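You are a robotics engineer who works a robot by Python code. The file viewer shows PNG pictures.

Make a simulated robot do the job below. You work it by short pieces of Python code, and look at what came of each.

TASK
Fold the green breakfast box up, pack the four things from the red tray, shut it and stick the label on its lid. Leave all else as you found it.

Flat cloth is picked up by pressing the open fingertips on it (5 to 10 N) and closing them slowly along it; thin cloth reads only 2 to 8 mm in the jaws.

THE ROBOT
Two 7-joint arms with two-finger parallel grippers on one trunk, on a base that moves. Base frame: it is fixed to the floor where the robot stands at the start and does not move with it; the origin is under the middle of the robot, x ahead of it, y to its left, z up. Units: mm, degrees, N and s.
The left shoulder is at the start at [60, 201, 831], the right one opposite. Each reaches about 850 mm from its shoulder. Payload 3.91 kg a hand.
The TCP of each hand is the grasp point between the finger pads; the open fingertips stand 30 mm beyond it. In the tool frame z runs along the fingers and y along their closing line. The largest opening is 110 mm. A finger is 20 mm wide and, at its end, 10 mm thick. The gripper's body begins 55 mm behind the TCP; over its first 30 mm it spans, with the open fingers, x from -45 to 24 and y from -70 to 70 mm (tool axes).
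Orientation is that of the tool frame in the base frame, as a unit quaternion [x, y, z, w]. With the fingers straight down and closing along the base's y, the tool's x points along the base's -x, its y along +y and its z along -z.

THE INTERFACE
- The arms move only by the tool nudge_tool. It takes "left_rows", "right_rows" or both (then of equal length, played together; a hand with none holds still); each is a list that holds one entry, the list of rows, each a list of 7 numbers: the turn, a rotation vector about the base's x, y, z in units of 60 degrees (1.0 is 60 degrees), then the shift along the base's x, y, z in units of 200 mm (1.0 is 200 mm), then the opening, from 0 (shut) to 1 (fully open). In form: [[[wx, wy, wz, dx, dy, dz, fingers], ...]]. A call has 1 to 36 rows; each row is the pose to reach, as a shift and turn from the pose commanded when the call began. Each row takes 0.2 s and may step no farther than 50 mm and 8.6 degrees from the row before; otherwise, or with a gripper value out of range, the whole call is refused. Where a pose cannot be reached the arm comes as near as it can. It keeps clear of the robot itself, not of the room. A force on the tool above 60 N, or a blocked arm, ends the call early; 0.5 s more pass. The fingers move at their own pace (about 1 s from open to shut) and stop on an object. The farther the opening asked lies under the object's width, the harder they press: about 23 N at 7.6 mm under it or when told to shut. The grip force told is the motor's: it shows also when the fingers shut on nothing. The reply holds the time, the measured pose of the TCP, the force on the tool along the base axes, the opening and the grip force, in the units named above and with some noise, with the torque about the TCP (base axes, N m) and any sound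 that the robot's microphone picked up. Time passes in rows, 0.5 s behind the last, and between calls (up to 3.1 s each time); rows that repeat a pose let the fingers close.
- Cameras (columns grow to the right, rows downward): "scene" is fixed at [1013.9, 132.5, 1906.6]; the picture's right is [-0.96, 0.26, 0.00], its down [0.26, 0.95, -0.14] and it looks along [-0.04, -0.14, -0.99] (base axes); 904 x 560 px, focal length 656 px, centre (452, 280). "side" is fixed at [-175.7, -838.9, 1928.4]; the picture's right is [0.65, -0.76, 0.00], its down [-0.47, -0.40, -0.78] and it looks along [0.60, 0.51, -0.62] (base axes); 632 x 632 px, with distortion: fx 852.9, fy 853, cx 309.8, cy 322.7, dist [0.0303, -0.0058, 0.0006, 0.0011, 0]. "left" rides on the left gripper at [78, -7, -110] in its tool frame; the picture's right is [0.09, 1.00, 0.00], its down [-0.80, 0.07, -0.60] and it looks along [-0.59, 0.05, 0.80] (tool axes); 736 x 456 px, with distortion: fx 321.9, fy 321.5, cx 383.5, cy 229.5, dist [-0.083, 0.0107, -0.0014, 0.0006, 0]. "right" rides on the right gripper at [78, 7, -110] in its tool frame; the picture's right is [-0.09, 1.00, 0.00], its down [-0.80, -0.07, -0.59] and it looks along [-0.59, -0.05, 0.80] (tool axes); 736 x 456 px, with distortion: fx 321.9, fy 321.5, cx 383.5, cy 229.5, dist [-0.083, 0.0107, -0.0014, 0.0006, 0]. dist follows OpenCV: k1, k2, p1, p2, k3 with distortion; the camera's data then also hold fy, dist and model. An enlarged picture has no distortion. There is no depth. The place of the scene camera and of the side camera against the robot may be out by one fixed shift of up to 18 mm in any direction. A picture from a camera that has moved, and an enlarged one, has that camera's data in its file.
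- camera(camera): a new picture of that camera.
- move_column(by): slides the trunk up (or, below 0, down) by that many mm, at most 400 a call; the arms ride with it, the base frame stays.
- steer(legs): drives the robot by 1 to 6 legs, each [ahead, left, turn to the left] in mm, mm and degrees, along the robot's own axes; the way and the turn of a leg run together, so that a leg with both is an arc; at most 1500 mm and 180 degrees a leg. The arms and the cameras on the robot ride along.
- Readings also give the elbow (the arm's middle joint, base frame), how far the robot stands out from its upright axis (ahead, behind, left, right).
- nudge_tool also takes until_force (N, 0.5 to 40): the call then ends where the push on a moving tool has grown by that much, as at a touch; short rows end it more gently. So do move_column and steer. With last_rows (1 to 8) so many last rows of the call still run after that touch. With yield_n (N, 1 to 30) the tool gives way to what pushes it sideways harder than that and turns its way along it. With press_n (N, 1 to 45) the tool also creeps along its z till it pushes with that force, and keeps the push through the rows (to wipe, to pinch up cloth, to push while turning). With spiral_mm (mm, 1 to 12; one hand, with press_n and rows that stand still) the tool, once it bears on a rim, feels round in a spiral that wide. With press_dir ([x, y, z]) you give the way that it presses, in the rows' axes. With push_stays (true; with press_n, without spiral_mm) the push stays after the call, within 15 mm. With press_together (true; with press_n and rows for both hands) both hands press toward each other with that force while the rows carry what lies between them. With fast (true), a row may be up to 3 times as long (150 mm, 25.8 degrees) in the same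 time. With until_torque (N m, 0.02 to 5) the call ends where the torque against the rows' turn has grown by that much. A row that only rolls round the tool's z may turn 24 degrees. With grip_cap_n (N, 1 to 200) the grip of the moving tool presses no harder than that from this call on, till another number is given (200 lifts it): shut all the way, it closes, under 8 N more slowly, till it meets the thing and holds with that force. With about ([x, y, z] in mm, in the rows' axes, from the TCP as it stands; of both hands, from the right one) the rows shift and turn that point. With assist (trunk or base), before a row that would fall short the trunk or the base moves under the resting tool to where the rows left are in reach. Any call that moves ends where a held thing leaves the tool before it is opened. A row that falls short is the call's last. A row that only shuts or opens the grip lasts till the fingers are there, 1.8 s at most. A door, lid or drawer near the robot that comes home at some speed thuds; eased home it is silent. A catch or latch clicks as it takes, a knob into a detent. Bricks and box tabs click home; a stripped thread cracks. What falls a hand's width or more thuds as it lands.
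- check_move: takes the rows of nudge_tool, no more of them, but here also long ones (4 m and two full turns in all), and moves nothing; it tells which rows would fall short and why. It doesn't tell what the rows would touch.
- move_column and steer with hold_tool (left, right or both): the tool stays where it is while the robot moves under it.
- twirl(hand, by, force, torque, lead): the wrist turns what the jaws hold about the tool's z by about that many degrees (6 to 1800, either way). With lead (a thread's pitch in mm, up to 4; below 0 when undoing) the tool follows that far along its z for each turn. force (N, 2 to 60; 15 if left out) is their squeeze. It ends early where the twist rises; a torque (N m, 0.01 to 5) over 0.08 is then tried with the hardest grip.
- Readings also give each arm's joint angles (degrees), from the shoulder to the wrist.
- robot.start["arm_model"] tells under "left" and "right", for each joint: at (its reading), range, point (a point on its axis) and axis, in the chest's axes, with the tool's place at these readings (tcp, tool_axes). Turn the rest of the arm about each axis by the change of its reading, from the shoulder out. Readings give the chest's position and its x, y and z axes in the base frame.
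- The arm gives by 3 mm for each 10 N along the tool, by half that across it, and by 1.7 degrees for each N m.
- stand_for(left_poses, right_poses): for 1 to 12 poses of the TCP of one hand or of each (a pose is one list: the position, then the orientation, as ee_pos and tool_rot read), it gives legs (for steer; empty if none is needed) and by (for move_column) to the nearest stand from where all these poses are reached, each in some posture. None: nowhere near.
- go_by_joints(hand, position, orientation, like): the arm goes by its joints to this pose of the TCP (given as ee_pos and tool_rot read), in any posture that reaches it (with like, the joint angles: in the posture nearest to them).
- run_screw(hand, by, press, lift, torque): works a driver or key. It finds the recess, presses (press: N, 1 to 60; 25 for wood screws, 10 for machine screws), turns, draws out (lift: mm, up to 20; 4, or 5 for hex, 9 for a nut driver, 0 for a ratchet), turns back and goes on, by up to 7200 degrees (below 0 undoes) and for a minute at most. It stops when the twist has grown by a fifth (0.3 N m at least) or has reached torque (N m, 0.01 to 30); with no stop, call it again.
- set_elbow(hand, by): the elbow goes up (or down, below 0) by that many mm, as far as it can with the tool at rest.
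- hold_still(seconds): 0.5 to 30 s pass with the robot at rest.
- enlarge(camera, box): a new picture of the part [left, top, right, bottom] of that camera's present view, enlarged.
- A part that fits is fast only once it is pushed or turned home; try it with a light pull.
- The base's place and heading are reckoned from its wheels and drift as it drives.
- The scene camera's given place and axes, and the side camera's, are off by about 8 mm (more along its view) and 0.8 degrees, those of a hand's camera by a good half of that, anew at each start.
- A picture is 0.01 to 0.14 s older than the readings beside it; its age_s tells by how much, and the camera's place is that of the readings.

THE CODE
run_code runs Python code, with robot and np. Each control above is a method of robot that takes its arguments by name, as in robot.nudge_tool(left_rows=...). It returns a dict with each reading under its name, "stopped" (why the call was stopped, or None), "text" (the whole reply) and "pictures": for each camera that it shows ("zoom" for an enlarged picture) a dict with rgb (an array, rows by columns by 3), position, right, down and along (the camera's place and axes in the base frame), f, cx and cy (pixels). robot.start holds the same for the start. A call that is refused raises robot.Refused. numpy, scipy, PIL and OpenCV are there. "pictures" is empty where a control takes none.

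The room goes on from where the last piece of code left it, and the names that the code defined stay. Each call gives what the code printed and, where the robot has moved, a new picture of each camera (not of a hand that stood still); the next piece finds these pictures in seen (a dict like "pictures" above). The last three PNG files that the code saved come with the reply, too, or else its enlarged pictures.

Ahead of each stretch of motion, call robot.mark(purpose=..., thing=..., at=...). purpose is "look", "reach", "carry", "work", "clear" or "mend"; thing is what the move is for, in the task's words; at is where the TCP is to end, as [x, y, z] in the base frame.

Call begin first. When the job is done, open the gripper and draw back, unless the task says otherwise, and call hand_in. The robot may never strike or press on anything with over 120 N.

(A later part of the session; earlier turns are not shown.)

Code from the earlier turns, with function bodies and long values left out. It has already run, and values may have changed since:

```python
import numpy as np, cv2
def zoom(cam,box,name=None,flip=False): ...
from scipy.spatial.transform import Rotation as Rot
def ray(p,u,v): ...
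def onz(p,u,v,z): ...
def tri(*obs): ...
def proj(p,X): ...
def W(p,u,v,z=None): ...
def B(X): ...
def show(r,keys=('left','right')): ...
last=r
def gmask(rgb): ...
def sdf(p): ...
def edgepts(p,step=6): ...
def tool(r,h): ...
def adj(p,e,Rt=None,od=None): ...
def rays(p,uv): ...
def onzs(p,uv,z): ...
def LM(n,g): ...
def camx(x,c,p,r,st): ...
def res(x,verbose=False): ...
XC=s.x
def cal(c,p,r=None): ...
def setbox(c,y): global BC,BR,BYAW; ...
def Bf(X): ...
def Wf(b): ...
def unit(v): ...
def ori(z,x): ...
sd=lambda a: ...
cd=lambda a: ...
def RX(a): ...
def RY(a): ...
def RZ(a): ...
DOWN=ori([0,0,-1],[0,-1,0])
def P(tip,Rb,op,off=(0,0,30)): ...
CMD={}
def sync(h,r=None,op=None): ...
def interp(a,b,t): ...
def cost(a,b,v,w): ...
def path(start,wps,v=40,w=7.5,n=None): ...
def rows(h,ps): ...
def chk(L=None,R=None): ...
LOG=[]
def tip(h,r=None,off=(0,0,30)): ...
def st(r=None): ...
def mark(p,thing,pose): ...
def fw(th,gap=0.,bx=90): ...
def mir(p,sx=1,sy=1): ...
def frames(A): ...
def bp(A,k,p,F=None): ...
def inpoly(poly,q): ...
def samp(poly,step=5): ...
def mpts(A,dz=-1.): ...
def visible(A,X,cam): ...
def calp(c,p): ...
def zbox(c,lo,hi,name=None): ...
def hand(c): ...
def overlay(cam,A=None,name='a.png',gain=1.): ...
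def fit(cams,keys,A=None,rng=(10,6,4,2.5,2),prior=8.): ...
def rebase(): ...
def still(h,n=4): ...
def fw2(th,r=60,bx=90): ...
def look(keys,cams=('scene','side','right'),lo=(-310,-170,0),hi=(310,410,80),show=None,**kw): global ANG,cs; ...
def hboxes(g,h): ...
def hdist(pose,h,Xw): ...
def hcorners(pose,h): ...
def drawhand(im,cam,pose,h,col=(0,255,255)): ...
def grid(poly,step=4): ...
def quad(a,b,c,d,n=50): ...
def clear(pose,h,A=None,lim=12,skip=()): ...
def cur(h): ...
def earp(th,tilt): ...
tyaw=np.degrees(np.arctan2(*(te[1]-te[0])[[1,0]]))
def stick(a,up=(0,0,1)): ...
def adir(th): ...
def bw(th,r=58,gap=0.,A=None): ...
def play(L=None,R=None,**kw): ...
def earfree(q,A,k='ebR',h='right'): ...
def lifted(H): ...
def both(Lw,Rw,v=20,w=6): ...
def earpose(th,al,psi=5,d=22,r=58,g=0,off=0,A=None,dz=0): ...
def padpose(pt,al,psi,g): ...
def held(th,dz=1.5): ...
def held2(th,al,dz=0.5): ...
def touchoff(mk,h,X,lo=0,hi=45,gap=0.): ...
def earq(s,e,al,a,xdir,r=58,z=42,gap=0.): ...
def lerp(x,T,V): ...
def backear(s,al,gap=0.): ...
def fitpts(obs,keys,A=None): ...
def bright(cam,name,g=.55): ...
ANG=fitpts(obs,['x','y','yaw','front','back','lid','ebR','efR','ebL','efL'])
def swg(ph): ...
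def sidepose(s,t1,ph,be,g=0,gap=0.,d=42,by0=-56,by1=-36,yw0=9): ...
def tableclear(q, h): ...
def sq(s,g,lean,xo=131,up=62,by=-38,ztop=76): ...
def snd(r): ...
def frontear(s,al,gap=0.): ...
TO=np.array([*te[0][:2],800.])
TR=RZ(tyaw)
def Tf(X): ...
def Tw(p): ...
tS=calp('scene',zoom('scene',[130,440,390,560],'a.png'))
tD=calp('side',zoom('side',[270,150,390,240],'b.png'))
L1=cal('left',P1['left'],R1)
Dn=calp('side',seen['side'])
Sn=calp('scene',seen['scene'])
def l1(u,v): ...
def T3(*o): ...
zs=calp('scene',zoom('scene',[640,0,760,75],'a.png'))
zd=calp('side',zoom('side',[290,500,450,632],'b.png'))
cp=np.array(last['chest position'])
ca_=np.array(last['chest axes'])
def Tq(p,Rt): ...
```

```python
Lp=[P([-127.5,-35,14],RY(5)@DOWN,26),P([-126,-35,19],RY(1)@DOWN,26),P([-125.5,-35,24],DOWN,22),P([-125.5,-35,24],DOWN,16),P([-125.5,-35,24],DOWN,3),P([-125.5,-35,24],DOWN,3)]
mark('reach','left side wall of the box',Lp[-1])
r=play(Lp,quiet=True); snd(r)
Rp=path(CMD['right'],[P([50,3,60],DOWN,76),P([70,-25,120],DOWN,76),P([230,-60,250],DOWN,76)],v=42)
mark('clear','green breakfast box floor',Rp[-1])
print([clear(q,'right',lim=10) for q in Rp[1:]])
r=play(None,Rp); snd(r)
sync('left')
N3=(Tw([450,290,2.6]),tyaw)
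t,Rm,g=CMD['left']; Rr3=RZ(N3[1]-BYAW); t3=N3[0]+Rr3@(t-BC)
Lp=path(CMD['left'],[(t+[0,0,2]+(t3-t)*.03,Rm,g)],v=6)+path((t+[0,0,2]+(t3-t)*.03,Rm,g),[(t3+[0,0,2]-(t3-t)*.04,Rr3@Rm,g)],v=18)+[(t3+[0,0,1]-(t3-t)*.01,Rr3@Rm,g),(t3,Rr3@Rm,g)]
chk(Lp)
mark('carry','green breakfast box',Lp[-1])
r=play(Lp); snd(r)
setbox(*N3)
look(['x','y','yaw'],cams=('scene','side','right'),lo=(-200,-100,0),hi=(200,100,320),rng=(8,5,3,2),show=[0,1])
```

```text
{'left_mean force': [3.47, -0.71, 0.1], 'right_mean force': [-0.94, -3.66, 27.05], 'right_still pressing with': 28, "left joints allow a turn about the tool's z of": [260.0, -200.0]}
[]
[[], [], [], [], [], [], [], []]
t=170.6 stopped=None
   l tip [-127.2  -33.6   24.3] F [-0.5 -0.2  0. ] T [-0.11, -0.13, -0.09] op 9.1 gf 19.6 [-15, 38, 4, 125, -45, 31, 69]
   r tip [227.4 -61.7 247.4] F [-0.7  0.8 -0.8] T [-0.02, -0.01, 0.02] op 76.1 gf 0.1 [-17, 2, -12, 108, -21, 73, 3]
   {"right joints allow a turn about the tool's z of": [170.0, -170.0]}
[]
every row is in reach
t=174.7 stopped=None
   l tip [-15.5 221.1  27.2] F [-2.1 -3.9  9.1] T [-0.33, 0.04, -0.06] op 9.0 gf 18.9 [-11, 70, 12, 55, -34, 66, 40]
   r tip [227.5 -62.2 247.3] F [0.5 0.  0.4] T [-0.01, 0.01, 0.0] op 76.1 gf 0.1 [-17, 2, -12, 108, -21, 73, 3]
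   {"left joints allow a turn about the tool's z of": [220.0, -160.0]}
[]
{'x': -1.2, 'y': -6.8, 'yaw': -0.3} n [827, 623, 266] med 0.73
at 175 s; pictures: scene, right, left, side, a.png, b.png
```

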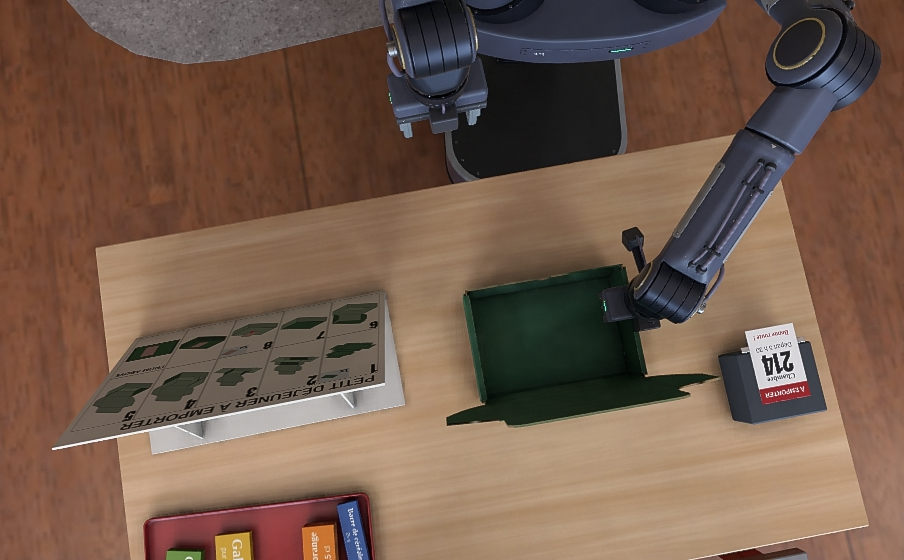

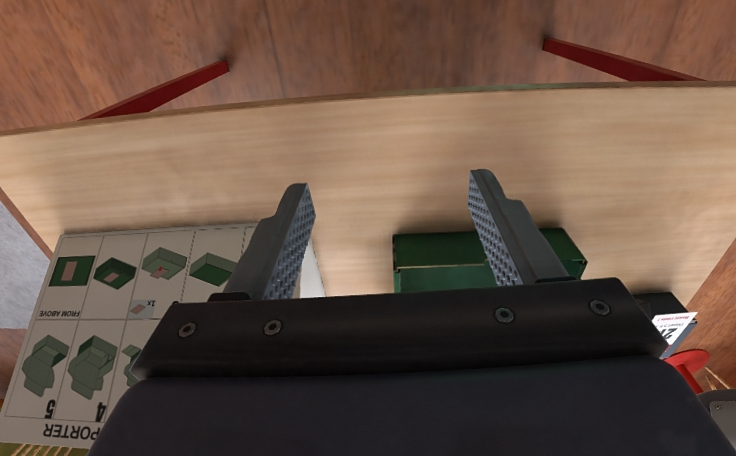

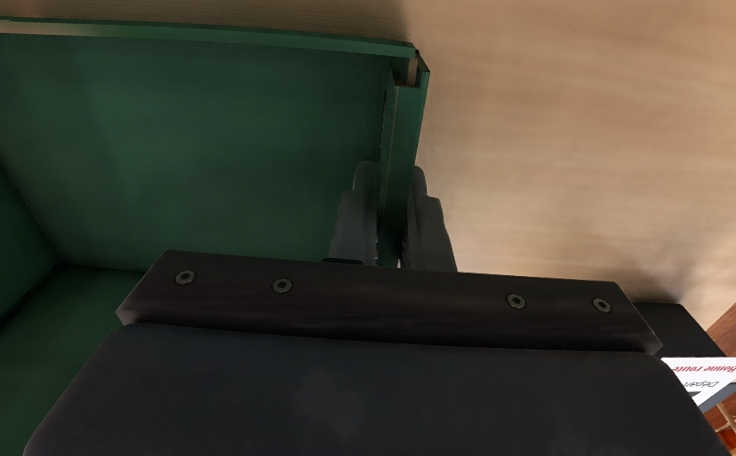

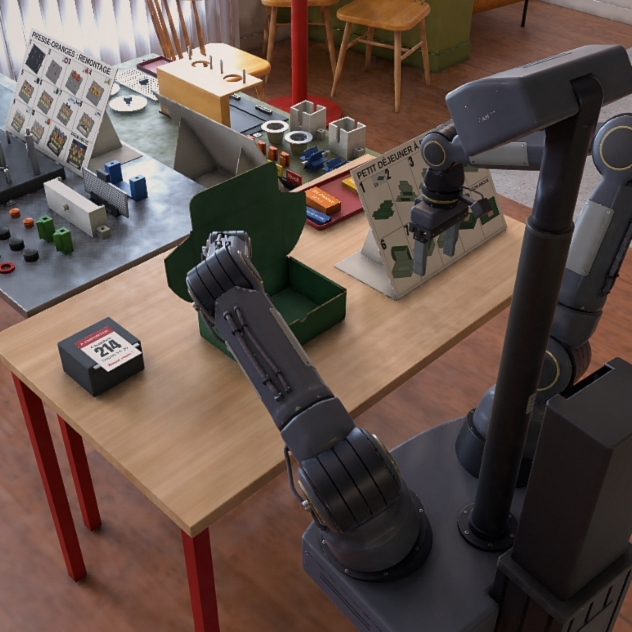

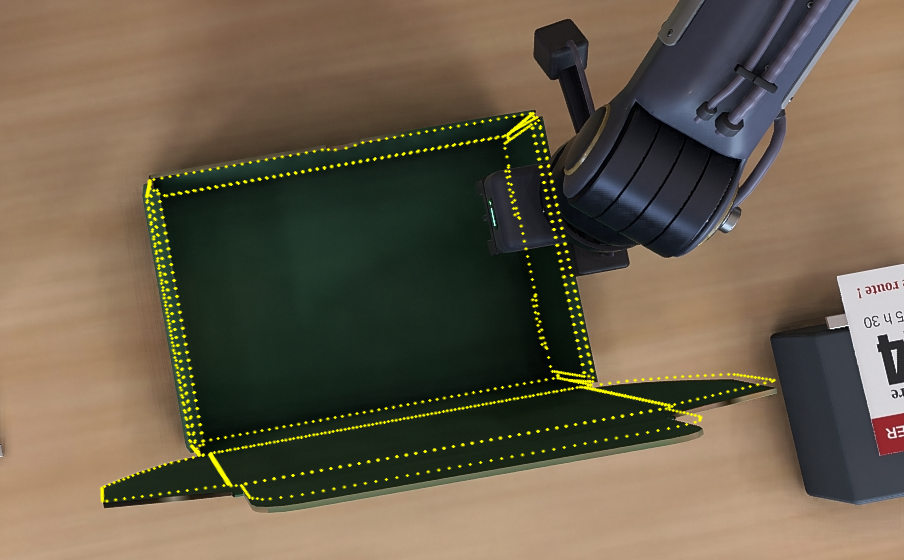

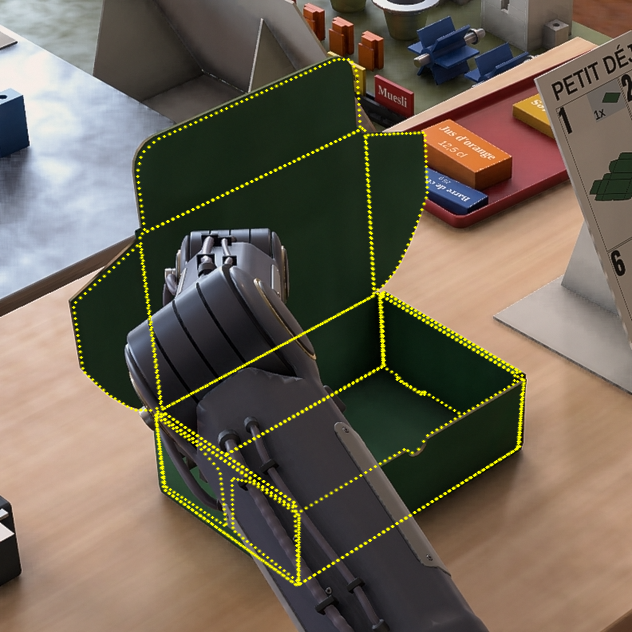

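```python
st()
print(ANG)
print(BC,BYAW,TO,tyaw)
print(XC)
print([k for k in last.keys()])
```

```text
t=174.7 stopped=None
   l tip [-126.2  -32.9   27.2] F [-2.  -4.   9.1] T [-0.33, 0.03, -0.06] op 9.0 gf 18.9 [-11, 70, 12, 55, -34, 66, 40]
   r tip [ 125.2 -308.8  247.3] F [0.5 0.  0.4] T [-0.01, 0.01, 0.0] op 76.1 gf 0.1 [-17, 2, -12, 108, -21, 73, 3]
{'front': 86.5, 'back': 87.5, 'lid': 0, 'tuck': 0, 'efR': 90, 'ebR': 90, 'outR': 90, 'spR': 0.0, 'inR': 180, 'dfR': 0.0, 'efL': 90, 'ebL': 90, 'outL': 90, 'spL': 0.0, 'inL': 180, 'dfL': 0.0, 'x': -1.2125917951954275, 'y': -6.818904830479666, 'yaw': -0.3298578376781574, 'z': 0, 'pitch': 0, 'roll': 0}
[853.6 125.6 802.6] -5.496709979293251 [ 377.9 -119.9  800. ] -5.496709979293251
[  4.6 -14.2  -8.9   0.9  -0.2  -0.6  -4.4   1.5  -0.7  -0.2   0.1  -0.5  -4.2  -0.6   1.4   0.3  -0.1  -0.1   2.6  -2.6   5.    0.1  -0.3   0.2   4.    2.
  -0.4 800.7   9.5  29.8  23.2  45.8  25.2 -63.    5.5  72.1 -48.6]
['stopped', 'text', 'time_s', 'left_ee_pos', 'left_tool_rot', 'left_wrist_force', 'left_ft_torque', 'left_opening', 'left_finger_force', 'left_joint angles', 'left_elbow', 'right_ee_pos', 'right_tool_rot', 'right_wrist_force', 'right_ft_torque', 'right_opening', 'right_finger_force', 'right_joint angles', 'right_elbow', "left joints allow a turn about the tool's z of", 'trunk travel left (down, up)', 'robot x, y, heading', 'stands out', 'chest position', 'chest axes', 'pictures']
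at 175 s; pictures: none, as the robot has not moved
```

```python
from PIL import Image
for c in ['scene','side','right']:
    r=robot.camera(camera=c)
    Image.fromarray(r['pictures'][c]['rgb']).save(f'/tmp/{c}_now.png')
```

```text
at 175 s; pictures: scene_now.png, side_now.png, right_now.png
```

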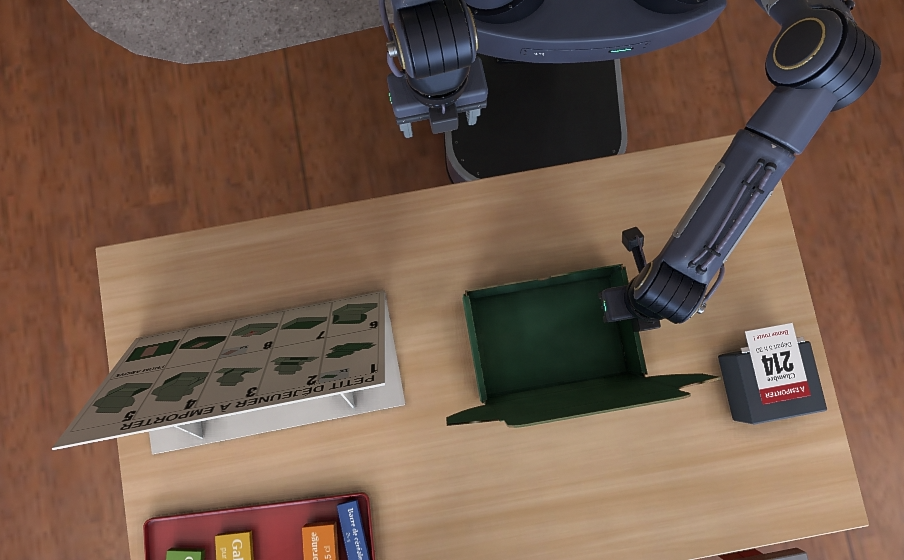

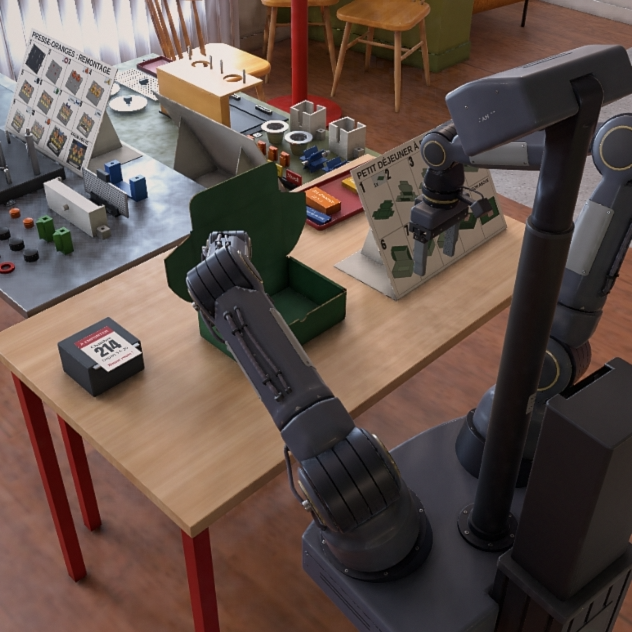

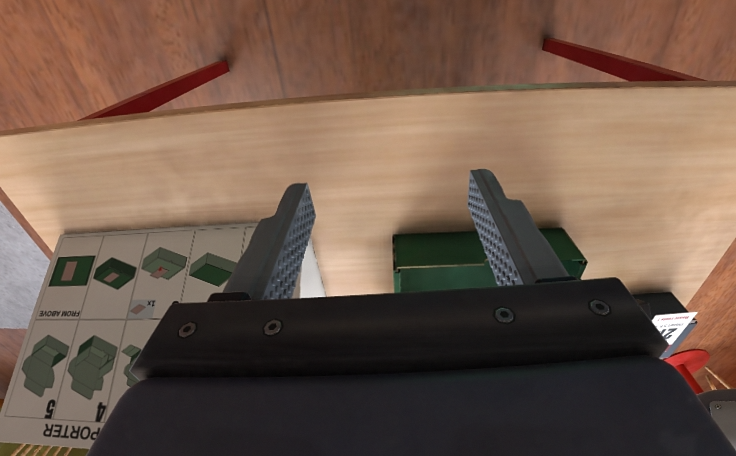

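```python
p=zoom('scene',[100,280,400,440],'/tmp/a.png',flip=True)
p=zoom('right',[0,215,330,456],'/tmp/b.png',flip=True)
p=zoom('side',[270,140,430,260],'/tmp/c.png')
print(last['text'])
```

```text
time_s: 174.7
left_ee_pos: [724.9, 104.9, 859.8]
left_tool_rot: [-0.671, 0.741, 0.002, -0.001]
left_wrist_force: [-2.4, -3.8, 9.1]
left_ft_torque: [-0.33, 0.06, -0.06]
left_opening: 9.0
left_finger_force: 18.9
left_joint angles: [-11.4, 69.5, 12.5, 55.1, -34.1, 66.3, 39.9]
left_elbow: [522.1, -95.9, 1194.4]
right_ee_pos: [948.6, -193.6, 1079.9]
right_tool_rot: [-0.684, 0.729, -0.001, -0.001]
right_wrist_force: [0.5, 0.0, 0.4]
right_ft_torque: [-0.01, 0.01, 0.0]
right_opening: 76.1
right_finger_force: 0.1
right_joint angles: [-17.2, 2.0, -12.3, 108.1, -20.6, 72.9, 3.3]
right_elbow: [945.1, -493.5, 1379.2]
left joints allow a turn about the tool's z of: [220.0, -160.0]
trunk travel left (down, up): [-503.0, 87.0]
robot x, y, heading: [624.4, -492.7, 77.8]
stands out: [662.0, 287.0, 287.0, 380.0]
chest position: [624.3, -496.4, 1059.2]
chest axes: [[0.2089, 0.9779, -0.0012], [-0.9779, 0.2089, 0.0006], [0.0008, 0.001, 1.0]]
at 175 s; pictures: a.png, b.png, c.png
```

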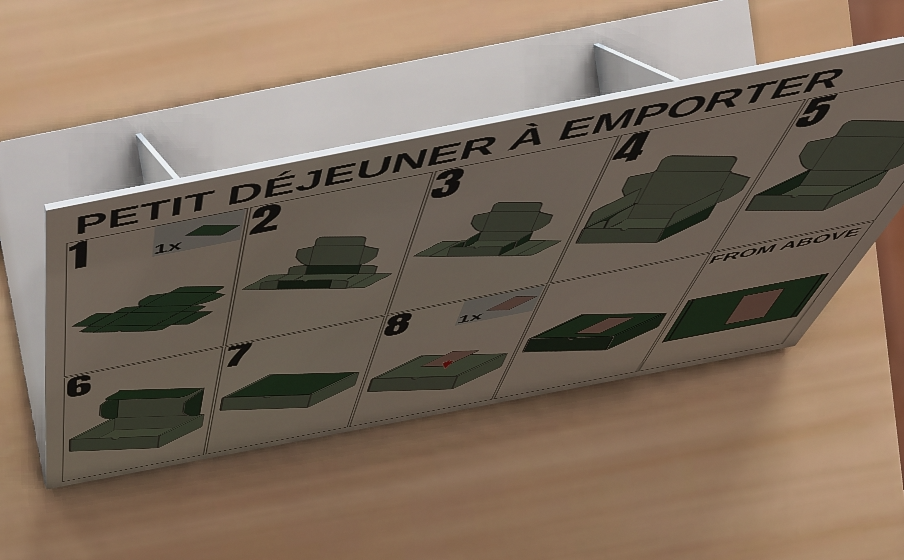

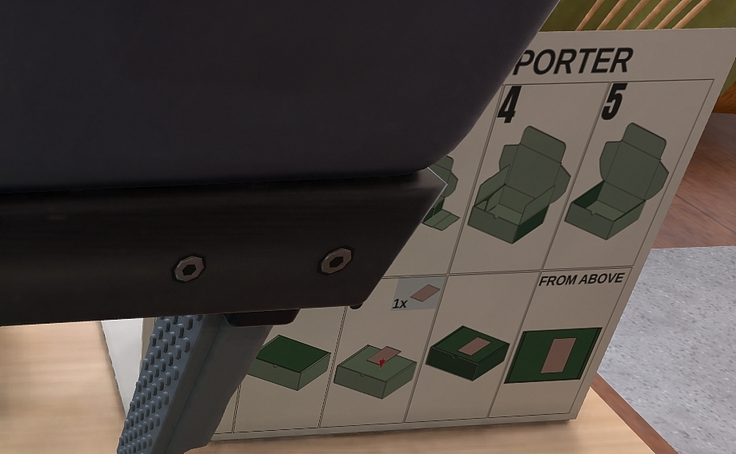

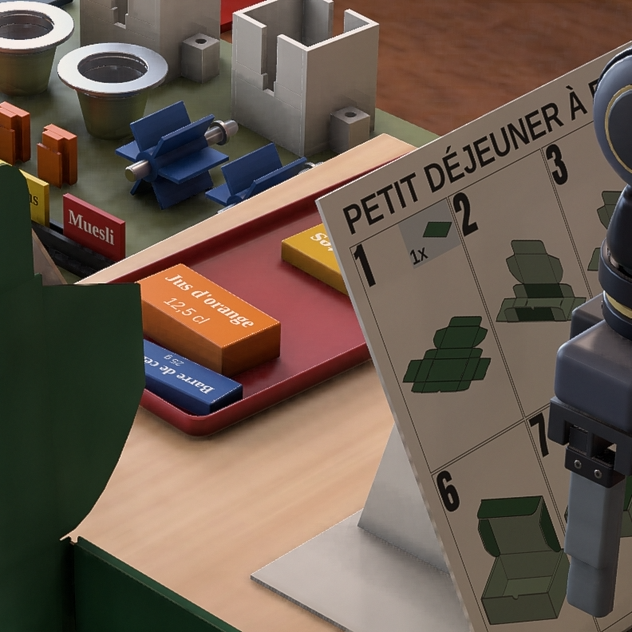

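```python
def T2B(p): return Bf(Tw(p))
def base2w(a,l,z,r=None):
    x,y,hd=(r or last)['robot x, y, heading']; return np.array([x+a*cd(hd)-l*sd(hd),y+a*sd(hd)+l*cd(hd),800+z])
hd=last['robot x, y, heading'][2]
Rh=RZ(hd-90-BYAW)@DOWN   # fingers down, square with the robot
lt=tip('left'); print(lt)
Lend=P(Bf(base2w(480,-85,283)),Rh,80); Rend=P(Bf(base2w(480,-320,283)),Rh,85)
Rl=BR.T@cur('left')[1]
p0=P(lt+[0,1,0.5],Rl,23)
Lp=[p0,p0,p0]+path(p0,[P(lt+[0,1,75],Rl,23),P(lt+[20,-5,150],Rl,45),Lend],v=40)
n=len(Lp)
Rp=[CMD['right']]*5+path(CMD['right'],[P(tip('right')+[10,30,40],DOWN,80),Rend],n=n-5)
print(n,len(Rp),Bf(Lend[0]),Bf(Rend[0]))
for a,b in zip(Lp,Rp): print(clear(a,'left'),clear(b,'right'))
chk(Lp,Rp)
sc=calp('scene',robot.camera(camera='scene')['pictures']['scene'])
for u,v in [(190,63),(385,25),(70,0),(130,50)]: print(Tf(onz(sc,u,v,0)))
```

```text
[-126.2  -32.9   27.2]
12 12 [ -28.5 -170.7  310.4] [ 204.9 -198.1  310.4]
['efL/fin+ 9', 'outL/fin+ 8', 'spL/fin- 6', 'inL/tip- 6'] []
['efL/fin+ 9', 'outL/fin+ 8', 'spL/fin- 6', 'inL/tip- 6'] []
['efL/fin+ 9', 'outL/fin+ 8', 'spL/fin- 6', 'inL/tip- 6'] []
['efL/tip+ 9', 'outL/tip+ 8', 'spL/tip- 6', 'inL/tip- 6'] []
[] []
[] []
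[] []
[] []
[] []
[] []
[] []
[] []
every row is in reach
[1234.3 -735.7 -800. ]
[ 629.9 -750.5 -800. ]
[ 1571.5 -1004.7  -800. ]
[1409.  -809.9 -800. ]
at 175 s; pictures: scene, side
```

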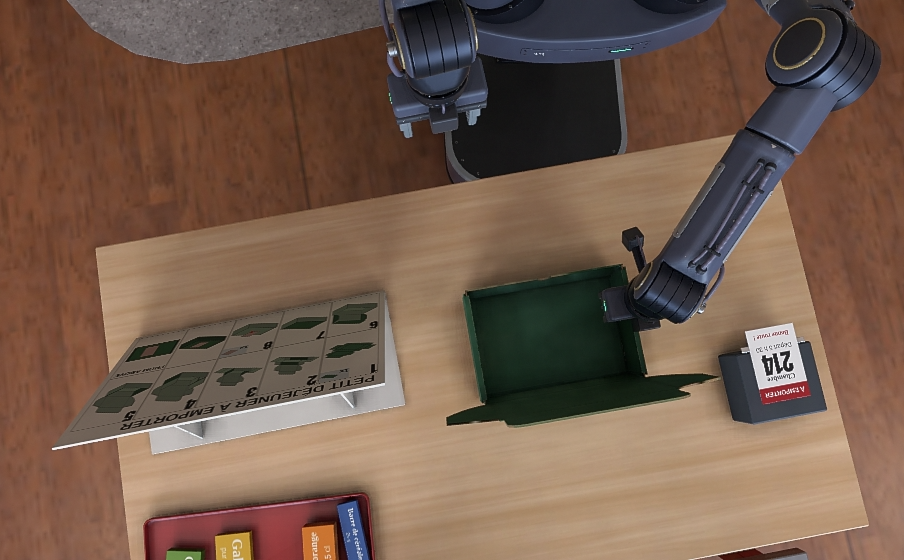

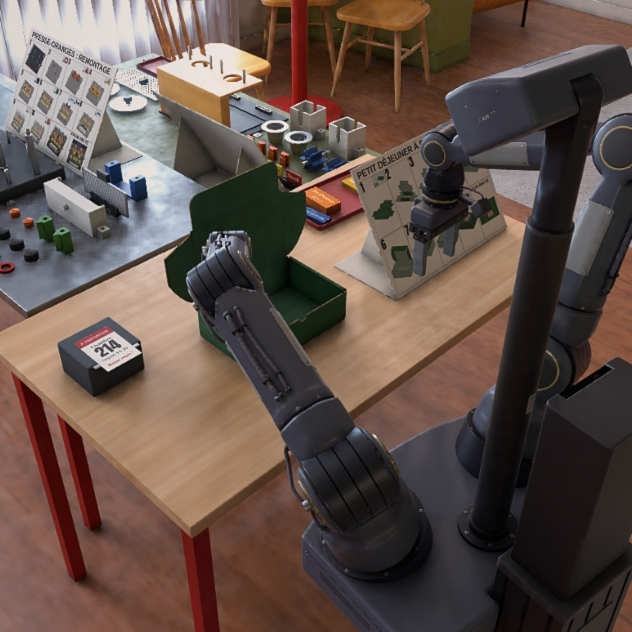

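```python
mark('clear','green breakfast box',Lend)
r=play(Lp,Rp)
robot.mark(purpose='reach',thing='four things on the red tray',at=[float(a) for a in Tw([865,558,40])])
last=robot.move_column(by=87); sync('left'); sync('right'); st()
print(last['text'])
look(['x','y','yaw','front','back'],cams=('scene','side','left','right'),lo=(-200,-100,0),hi=(200,100,320),show=[0,1,2],rng=(6,4,2.5,2))
```

```text
t=178.7 stopped=None
   l tip [ -28.  -167.4  281.2] F [-0.3 -0.7  0.2] T [-0.02, -0.0, 0.01] op 79.8 gf 0.1 [-32, 50, 18, 56, -28, 92, 49]
   r tip [ 208.6 -196.1  281.7] F [-0.1 -0.2 -0.2] T [-0.02, -0.01, -0.02] op 85.1 gf 0.1 [-8, 20, -16, 76, -14, 82, -5]
   {"left joints allow a turn about the tool's z of": [230.0, -140.0], "right joints allow a turn about the tool's z of": [220.0, -170.0]}
t=180.3 stopped=None
   l tip [ -27.5 -167.3  367.2] F [ 0.6  0.4 -0.7] T [0.01, 0.04, 0.0] op 79.8 gf 0.0 [-31, 50, 20, 56, -29, 92, 49]
   r tip [ 208.7 -197.6  366.4] F [0.5 0.2 0.1] T [-0.0, 0.02, -0.02] op 85.1 gf 0.0 [-9, 20, -17, 76, -14, 82, -6]
time_s: 180.3
left_ee_pos: [810.3, -38.3, 1199.8]
left_tool_rot: [-0.628, 0.778, 0.002, -0.001]
left_wrist_force: [0.6, 0.3, -0.7]
left_ft_torque: [0.01, 0.04, 0.0]
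left_opening: 79.8
left_finger_force: 0.0
left_joint angles: [-31.2, 49.9, 19.8, 55.6, -29.1, 91.8, 49.1]
left_elbow: [536.0, -190.6, 1396.2]
right_ee_pos: [1042.5, -91.0, 1199.0]
right_tool_rot: [-0.628, 0.778, 0.0, -0.001]
right_wrist_force: [0.5, 0.2, 0.1]
right_ft_torque: [0.0, 0.02, -0.02]
right_opening: 85.1
right_finger_force: 0.0
right_joint angles: [-8.8, 20.2, -17.2, 76.3, -14.2, 81.9, -5.5]
right_elbow: [947.7, -386.7, 1451.7]
trunk travel left (down, up): [-590.0, 0.0]
robot x, y, heading: [624.4, -492.7, 77.8]
stands out: [541.0, 287.0, 296.0, 382.0]
chest position: [625.3, -494.4, 1144.6]
chest axes: [[0.209, 0.9779, -0.0022], [-0.9779, 0.209, 0.001], [0.0014, 0.002, 1.0]]
{'x': 1.0, 'y': -3.4, 'yaw': -0.8, 'front': 84.8, 'back': 86.6} n [953, 453, 735, 848] med 0.69
at 180 s; pictures: scene, right, left, side, a.png, b.png, c.png
```

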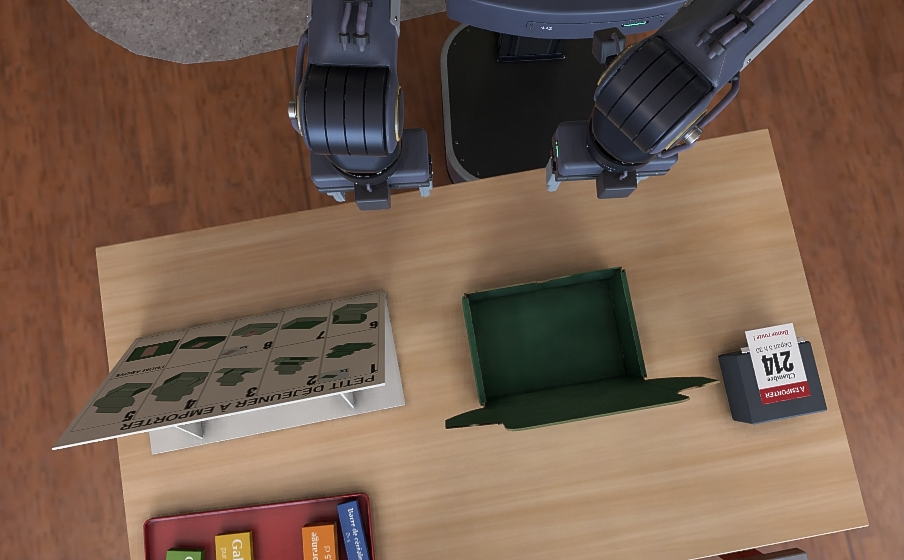

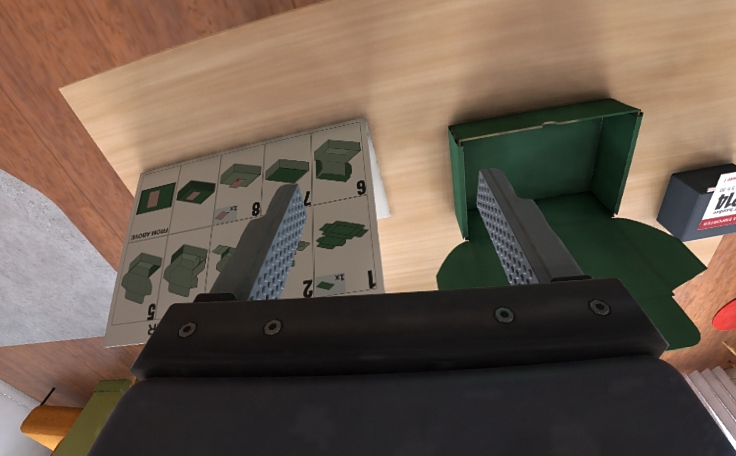

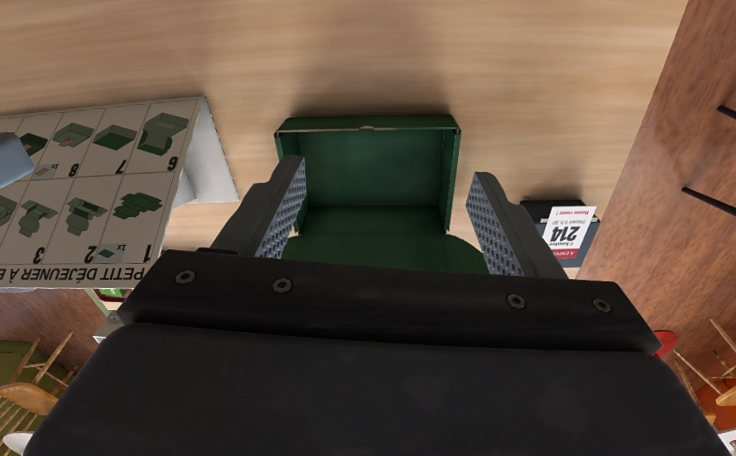

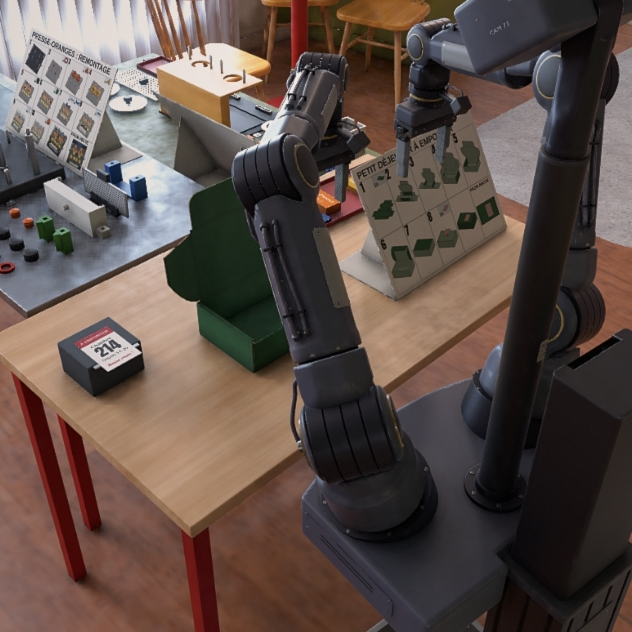

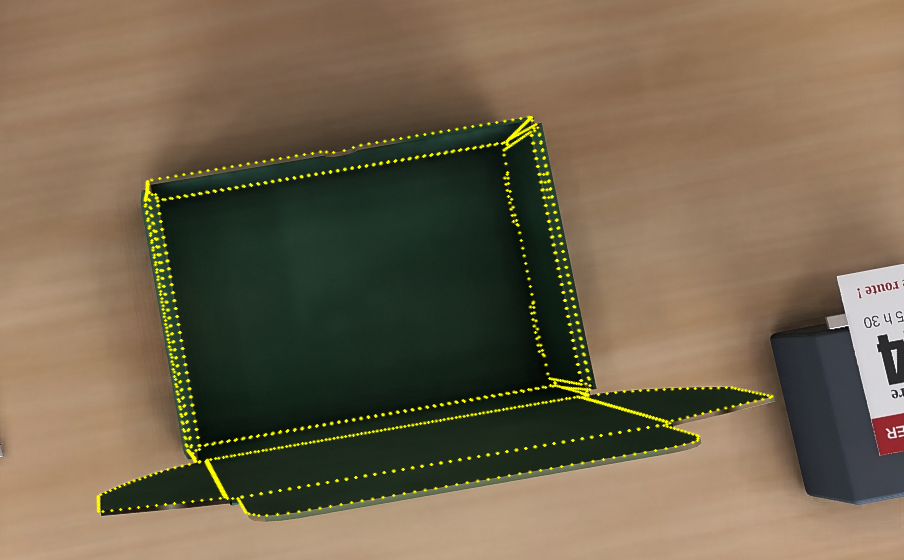

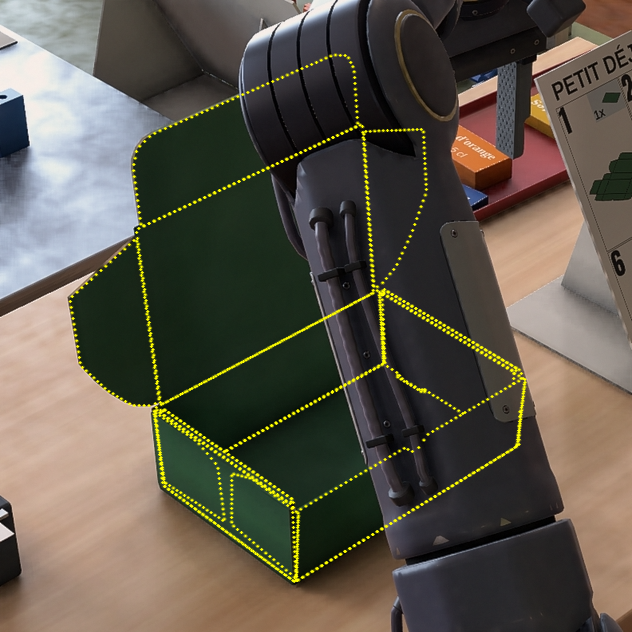

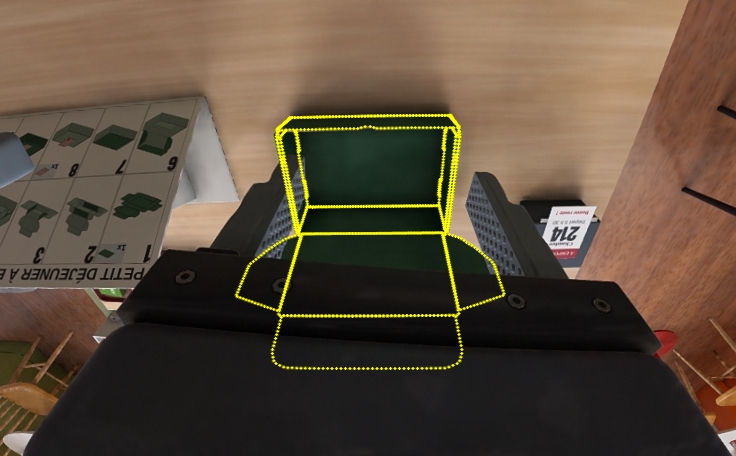

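```python
rebase()
REF0={'last':last,'scene':zbox('scene',(-130,-230,360),(300,-130,420)),'BC':BC.copy(),'BYAW':BYAW}
def leg_to(u,v,hd1):
    x,y,hd=last['robot x, y, heading']; d=Tw([u,v,0])[:2]-[x,y]; dt=hd1-hd
    m=hd+dt/2; k=1/np.sinc(np.radians(dt)/2/np.pi)
    return [float(k*(d[0]*cd(m)+d[1]*sd(m))),float(k*(-d[0]*sd(m)+d[1]*cd(m))),float(dt)]
lg=leg_to(760,-35,90+tyaw); print(lg)
last=robot.steer(legs=[lg]); sync('left'); sync('right'); print(last['text'])
print(Tf([*last['robot x, y, heading'][:2],800]), Tf(cur('left')[0]),Tf(cur('right')[0]))
```

```text
[340.11078165442575, -460.0842902346626, 6.703290020706746]
time_s: 183.9
left_ee_pos: [1267.8, 243.7, 1201.1]
left_tool_rot: [-0.671, 0.742, 0.003, -0.001]
left_wrist_force: [-0.7, 0.0, -0.1]
left_ft_torque: [0.02, 0.01, -0.03]
left_opening: 79.8
left_finger_force: 0.2
left_joint angles: [-31.2, 49.9, 19.9, 55.6, -29.0, 91.9, 49.2]
left_elbow: [1008.1, 60.6, 1395.6]
right_ee_pos: [1504.5, 217.6, 1199.7]
right_tool_rot: [-0.67, 0.742, 0.001, -0.001]
right_wrist_force: [-0.3, -0.4, -0.1]
right_ft_torque: [-0.01, 0.0, 0.0]
right_opening: 85.1
right_finger_force: 0.0
right_joint angles: [-8.8, 20.2, -17.2, 76.2, -14.1, 82.0, -5.5]
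right_elbow: [1441.7, -89.3, 1450.9]
trunk travel left (down, up): [-590.0, 0.0]
robot x, y, heading: [1132.6, -233.5, 84.4]
stands out: [540.0, 287.0, 295.0, 383.0]
chest position: [1134.9, -228.9, 1145.8]
chest axes: [[0.1013, 0.9949, -0.0023], [-0.9949, 0.1013, 0.0012], [0.0014, 0.0022, 1.0]]
[762.1 -40.8   0. ] [851.  447.2 401.1] [1089.1  443.9  399.7]
at 184 s; pictures: scene, right, left, side, 339_zoom.png
```

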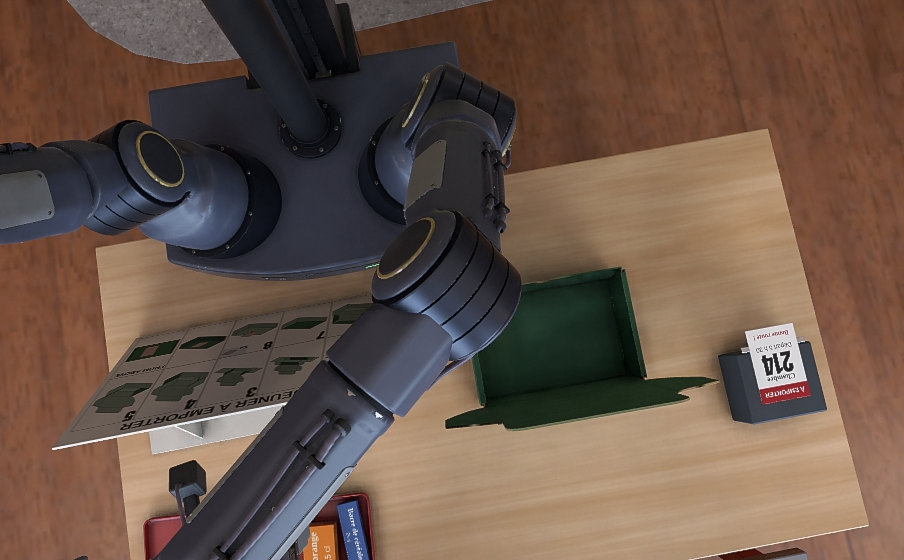

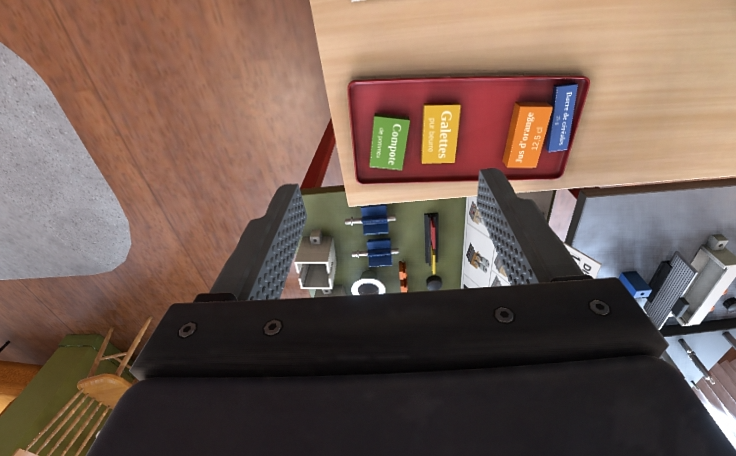

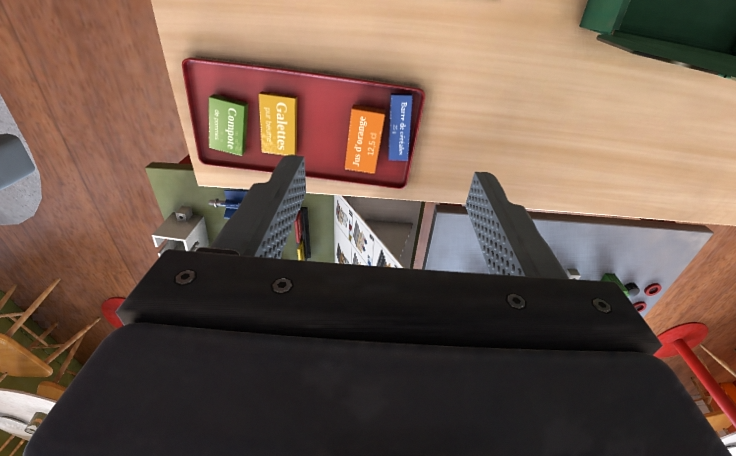

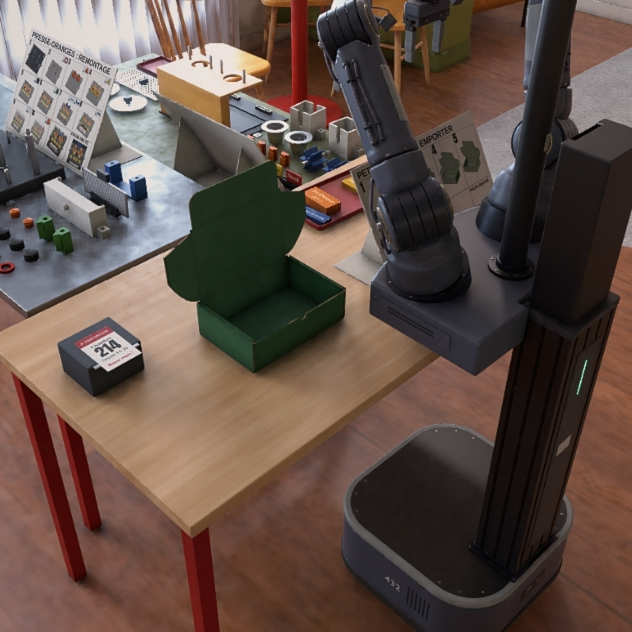

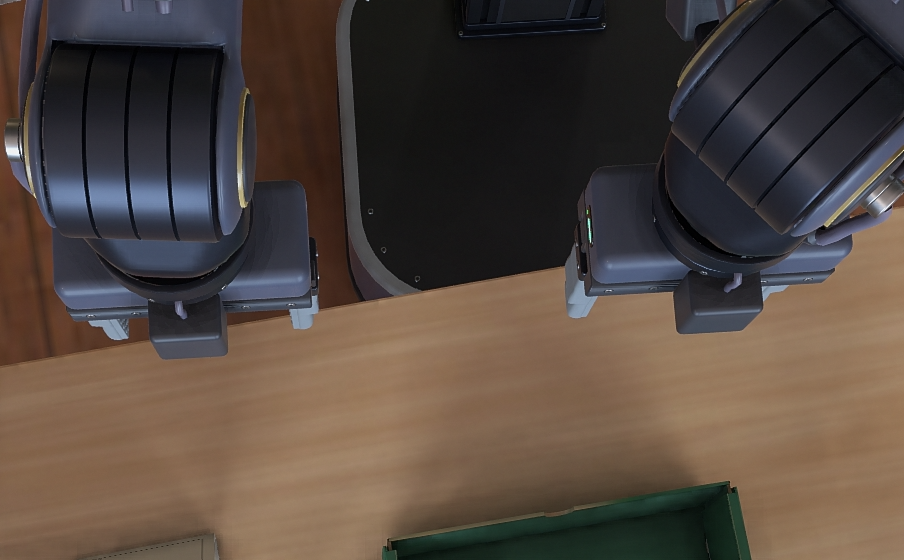

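```python
zl=calp('left',zoom('left',[175,45,435,200],'/tmp/a.png'))
zr=calp('right',zoom('right',[340,55,600,205],'/tmp/b.png'))
zs=calp('scene',zoom('scene',[130,440,390,560],'/tmp/c.png'))
print(zl['rgb'].shape,zr['rgb'].shape,zs['rgb'].shape)
```

```text
(454, 736, 3) (454, 736, 3) (560, 904, 3)
at 184 s; pictures: a.png, b.png, c.png
```

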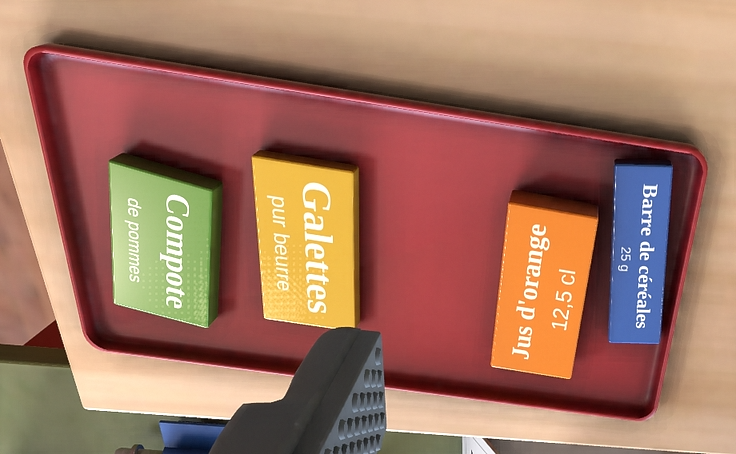

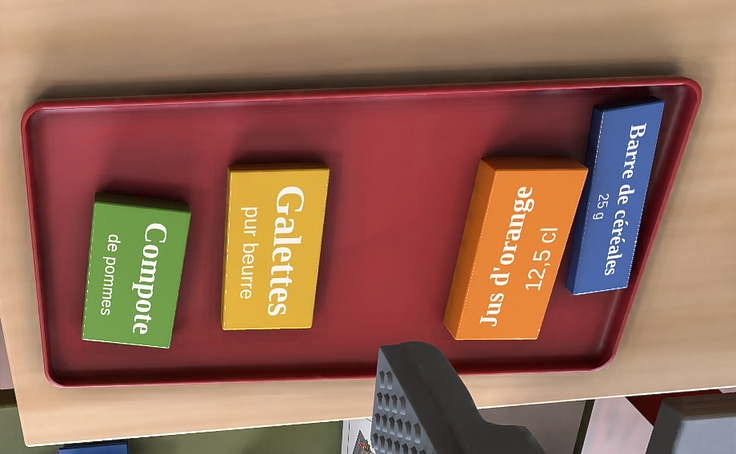

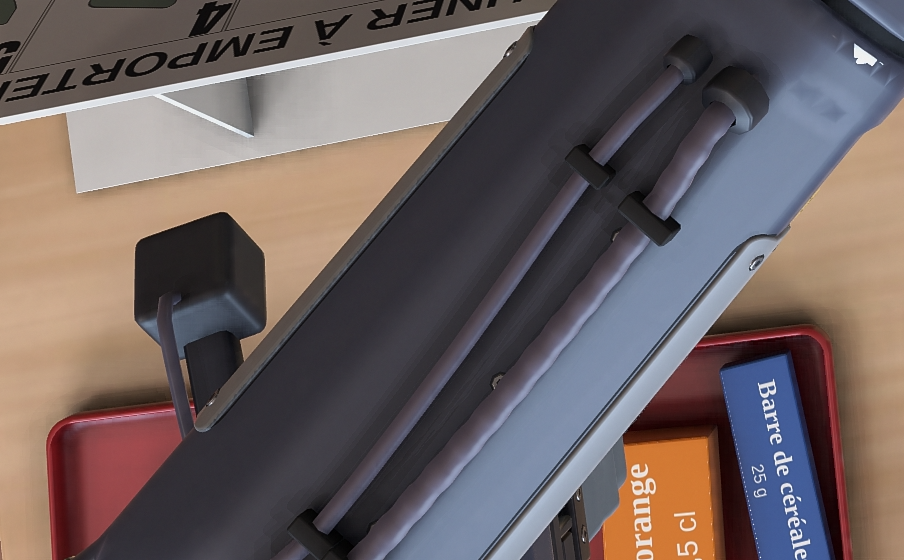

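```python
OB={'green':([(109,160),(212,189),(208,327),(114,304)],[(95,201),(191,211),(170,348),(82,339)]),
'yellow':([(252,155),(354,171),(355,328),(263,319)],[(229,170),(330,168),(312,327),(223,329)]),
'orange':([(509,203),(598,218),(571,378),(491,367)],[(496,170),(588,168),(538,338),(456,339)]),
'blue':([(615,163),(672,166),(659,343),(609,342)],[(603,109),(664,100),(628,287),(573,294)])}
IT={}
for k,(a,b) in OB.items():
    X=[]
    for p,q in zip(a,b):
        x,e=tri((zl,*p),(zr,*q)); X.append(Tf(x)); print(k,Tf(x),e.round(1))
    X=np.array(X); w=(X[0]-X[1]+X[3]-X[2])/2; l=(X[2]-X[1]+X[3]-X[0])/2
    yaw=np.degrees(np.arctan2(-l[0],l[1]))
    IT[k]=dict(c=X.mean(0),w=np.linalg.norm(w[:2]),l=np.linalg.norm(l[:2]),yaw=yaw); print('  ',IT[k],np.degrees(np.arctan2(w[1],w[0])))
print('table corner',tri((zl,84,407),(zr,24,445))[1],Tf(tri((zl,84,407),(zr,24,445))[0]),Tf(onz(zl,84,407,800)),Tf(onz(zr,24,445,800)))
print('scene blue',Tf(onz(zs,721,368,814)),Tf(onz(zs,791,354,814)),'orange',Tf(onz(zs,712,435,826)))
print('left blue',Tf(onz(zl,615,163,814)),Tf(onz(zl,672,166,814)),'orange',Tf(onz(zl,598,218,826)))
print('right blue',Tf(onz(zr,603,109,814)),Tf(onz(zr,664,100,814)),'orange',Tf(onz(zr,588,168,826)))
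```

```text
green [1112.5  513.8   13.8] [1.2 1.2]
green [1059.2  524.6   14.2] [1.3 1.3]
green [1076.5  607.8   14.2] [1.6 1.6]
green [1130.5  597.3   13.4] [0.9 0.9]
   {'c': array([1094.7,  560.9,   13.9]), 'w': np.float64(54.73386000740666), 'l': np.float64(85.22868898627048), 'yaw': np.float64(-11.953778912908708)} -11.22510724823586
yellow [1036.6  506.3    7.6] [1.2 1.2]
yellow [981.  510.    9.3] [1.6 1.6]
yellow [988.  603.6  10.2] [2.3 2.3]
yellow [1043.   600.3   11.5] [0.9 0.9]
   {'c': array([1012.2,  555. ,    9.6]), 'w': np.float64(55.41533520663481), 'l': np.float64(94.04513499423803), 'yaw': np.float64(-4.113902861738889)} -3.632216357398418
orange [894.1 516.4  21.7] [1.5 1.5]
orange [844.4 520.6  21.1] [1.5 1.5]
orange [852.9 619.9  21.7] [1.6 1.6]
orange [902.8 615.7  22.4] [1.2 1.2]
   {'c': array([873.6, 568.1,  21.7]), 'w': np.float64(49.92382740906856), 'l': np.float64(99.6180778237055), 'yaw': np.float64(-4.959960588325409)} -4.782541791628944
blue [837.3 493.9   9.3] [1.6 1.6]
blue [805.8 492.9   8.6] [1.5 1.5]
blue [799.7 597.2  10. ] [1.7 1.7]
blue [830.7 599.6   8.2] [1.4 1.4]
   {'c': array([818.4, 545.9,   9. ]), 'w': np.float64(31.343778795723285), 'l': np.float64(105.25288519653458), 'yaw': np.float64(3.435207099689721)} 3.1330225769853053
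table corner [1.2 1.2] [1184.4  686.9  -13.5] [1175.5  677.4    0. ] [1182.  680.    0.]
scene blue [833.7 486.7  14. ] [801.1 486.3  14. ] orange [839.9 512.8  26. ]
left blue [837.4 491.1  14. ] [806.3 490.   14. ] orange [844.5 517.6  26. ]
right blue [839.6 494.3  14. ] [808.7 493.   14. ] orange [846.7 520.6  26. ]
at 184 s; pictures: none, as the robot has not moved
```

```python
def hgt(cam,top,bot,z0=803):
    B=onz(cam,*bot,z0); hs=np.arange(5,40,.25); e=[np.linalg.norm(proj(cam,B+[0,0,h])[0]-top) for h in hs]; return hs[np.argmin(e)],round(min(e),1)
print('orange',hgt(zr,(496,170),(481,158)),hgt(zr,(456,339),(444,318)),hgt(zl,(509,203),(513,190)))
print('blue',hgt(zr,(603,109),(593,105)),hgt(zr,(573,294),(566,286)))
print('green',hgt(zl,(212,189),(222,181)),hgt(zl,(109,160),(127,152)),hgt(zr,(95,201),(98,193)))
print('yellow',hgt(zl,(252,155),(262,150)),hgt(zl,(354,171),(360,166)),hgt(zr,(229,170),(230,164)))
zb=calp('left',zoom('left',[556,0,736,110]))
overlay(zb,name='/tmp/a.png',gain=1.6)
zb2=calp('left',zoom('left',[556,150,736,270],'/tmp/b.png'))
zb3=calp('right',zoom('right',[290,0,450,90],'/tmp/c.png'))
```

```text
orange (np.float64(23.75), np.float64(0.1)) (np.float64(27.75), np.float64(2.6)) (np.float64(25.5), np.float64(0.3))
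blue (np.float64(11.5), np.float64(0.9)) (np.float64(11.25), np.float64(1.1))
green (np.float64(16.0), np.float64(0.2)) (np.float64(20.75), np.float64(1.8)) (np.float64(15.0), np.float64(2.6))
yellow (np.float64(15.0), np.float64(2.2)) (np.float64(12.5), np.float64(1.3)) (np.float64(9.75), np.float64(3.1))
at 184 s; pictures: a.png, b.png, c.png
```

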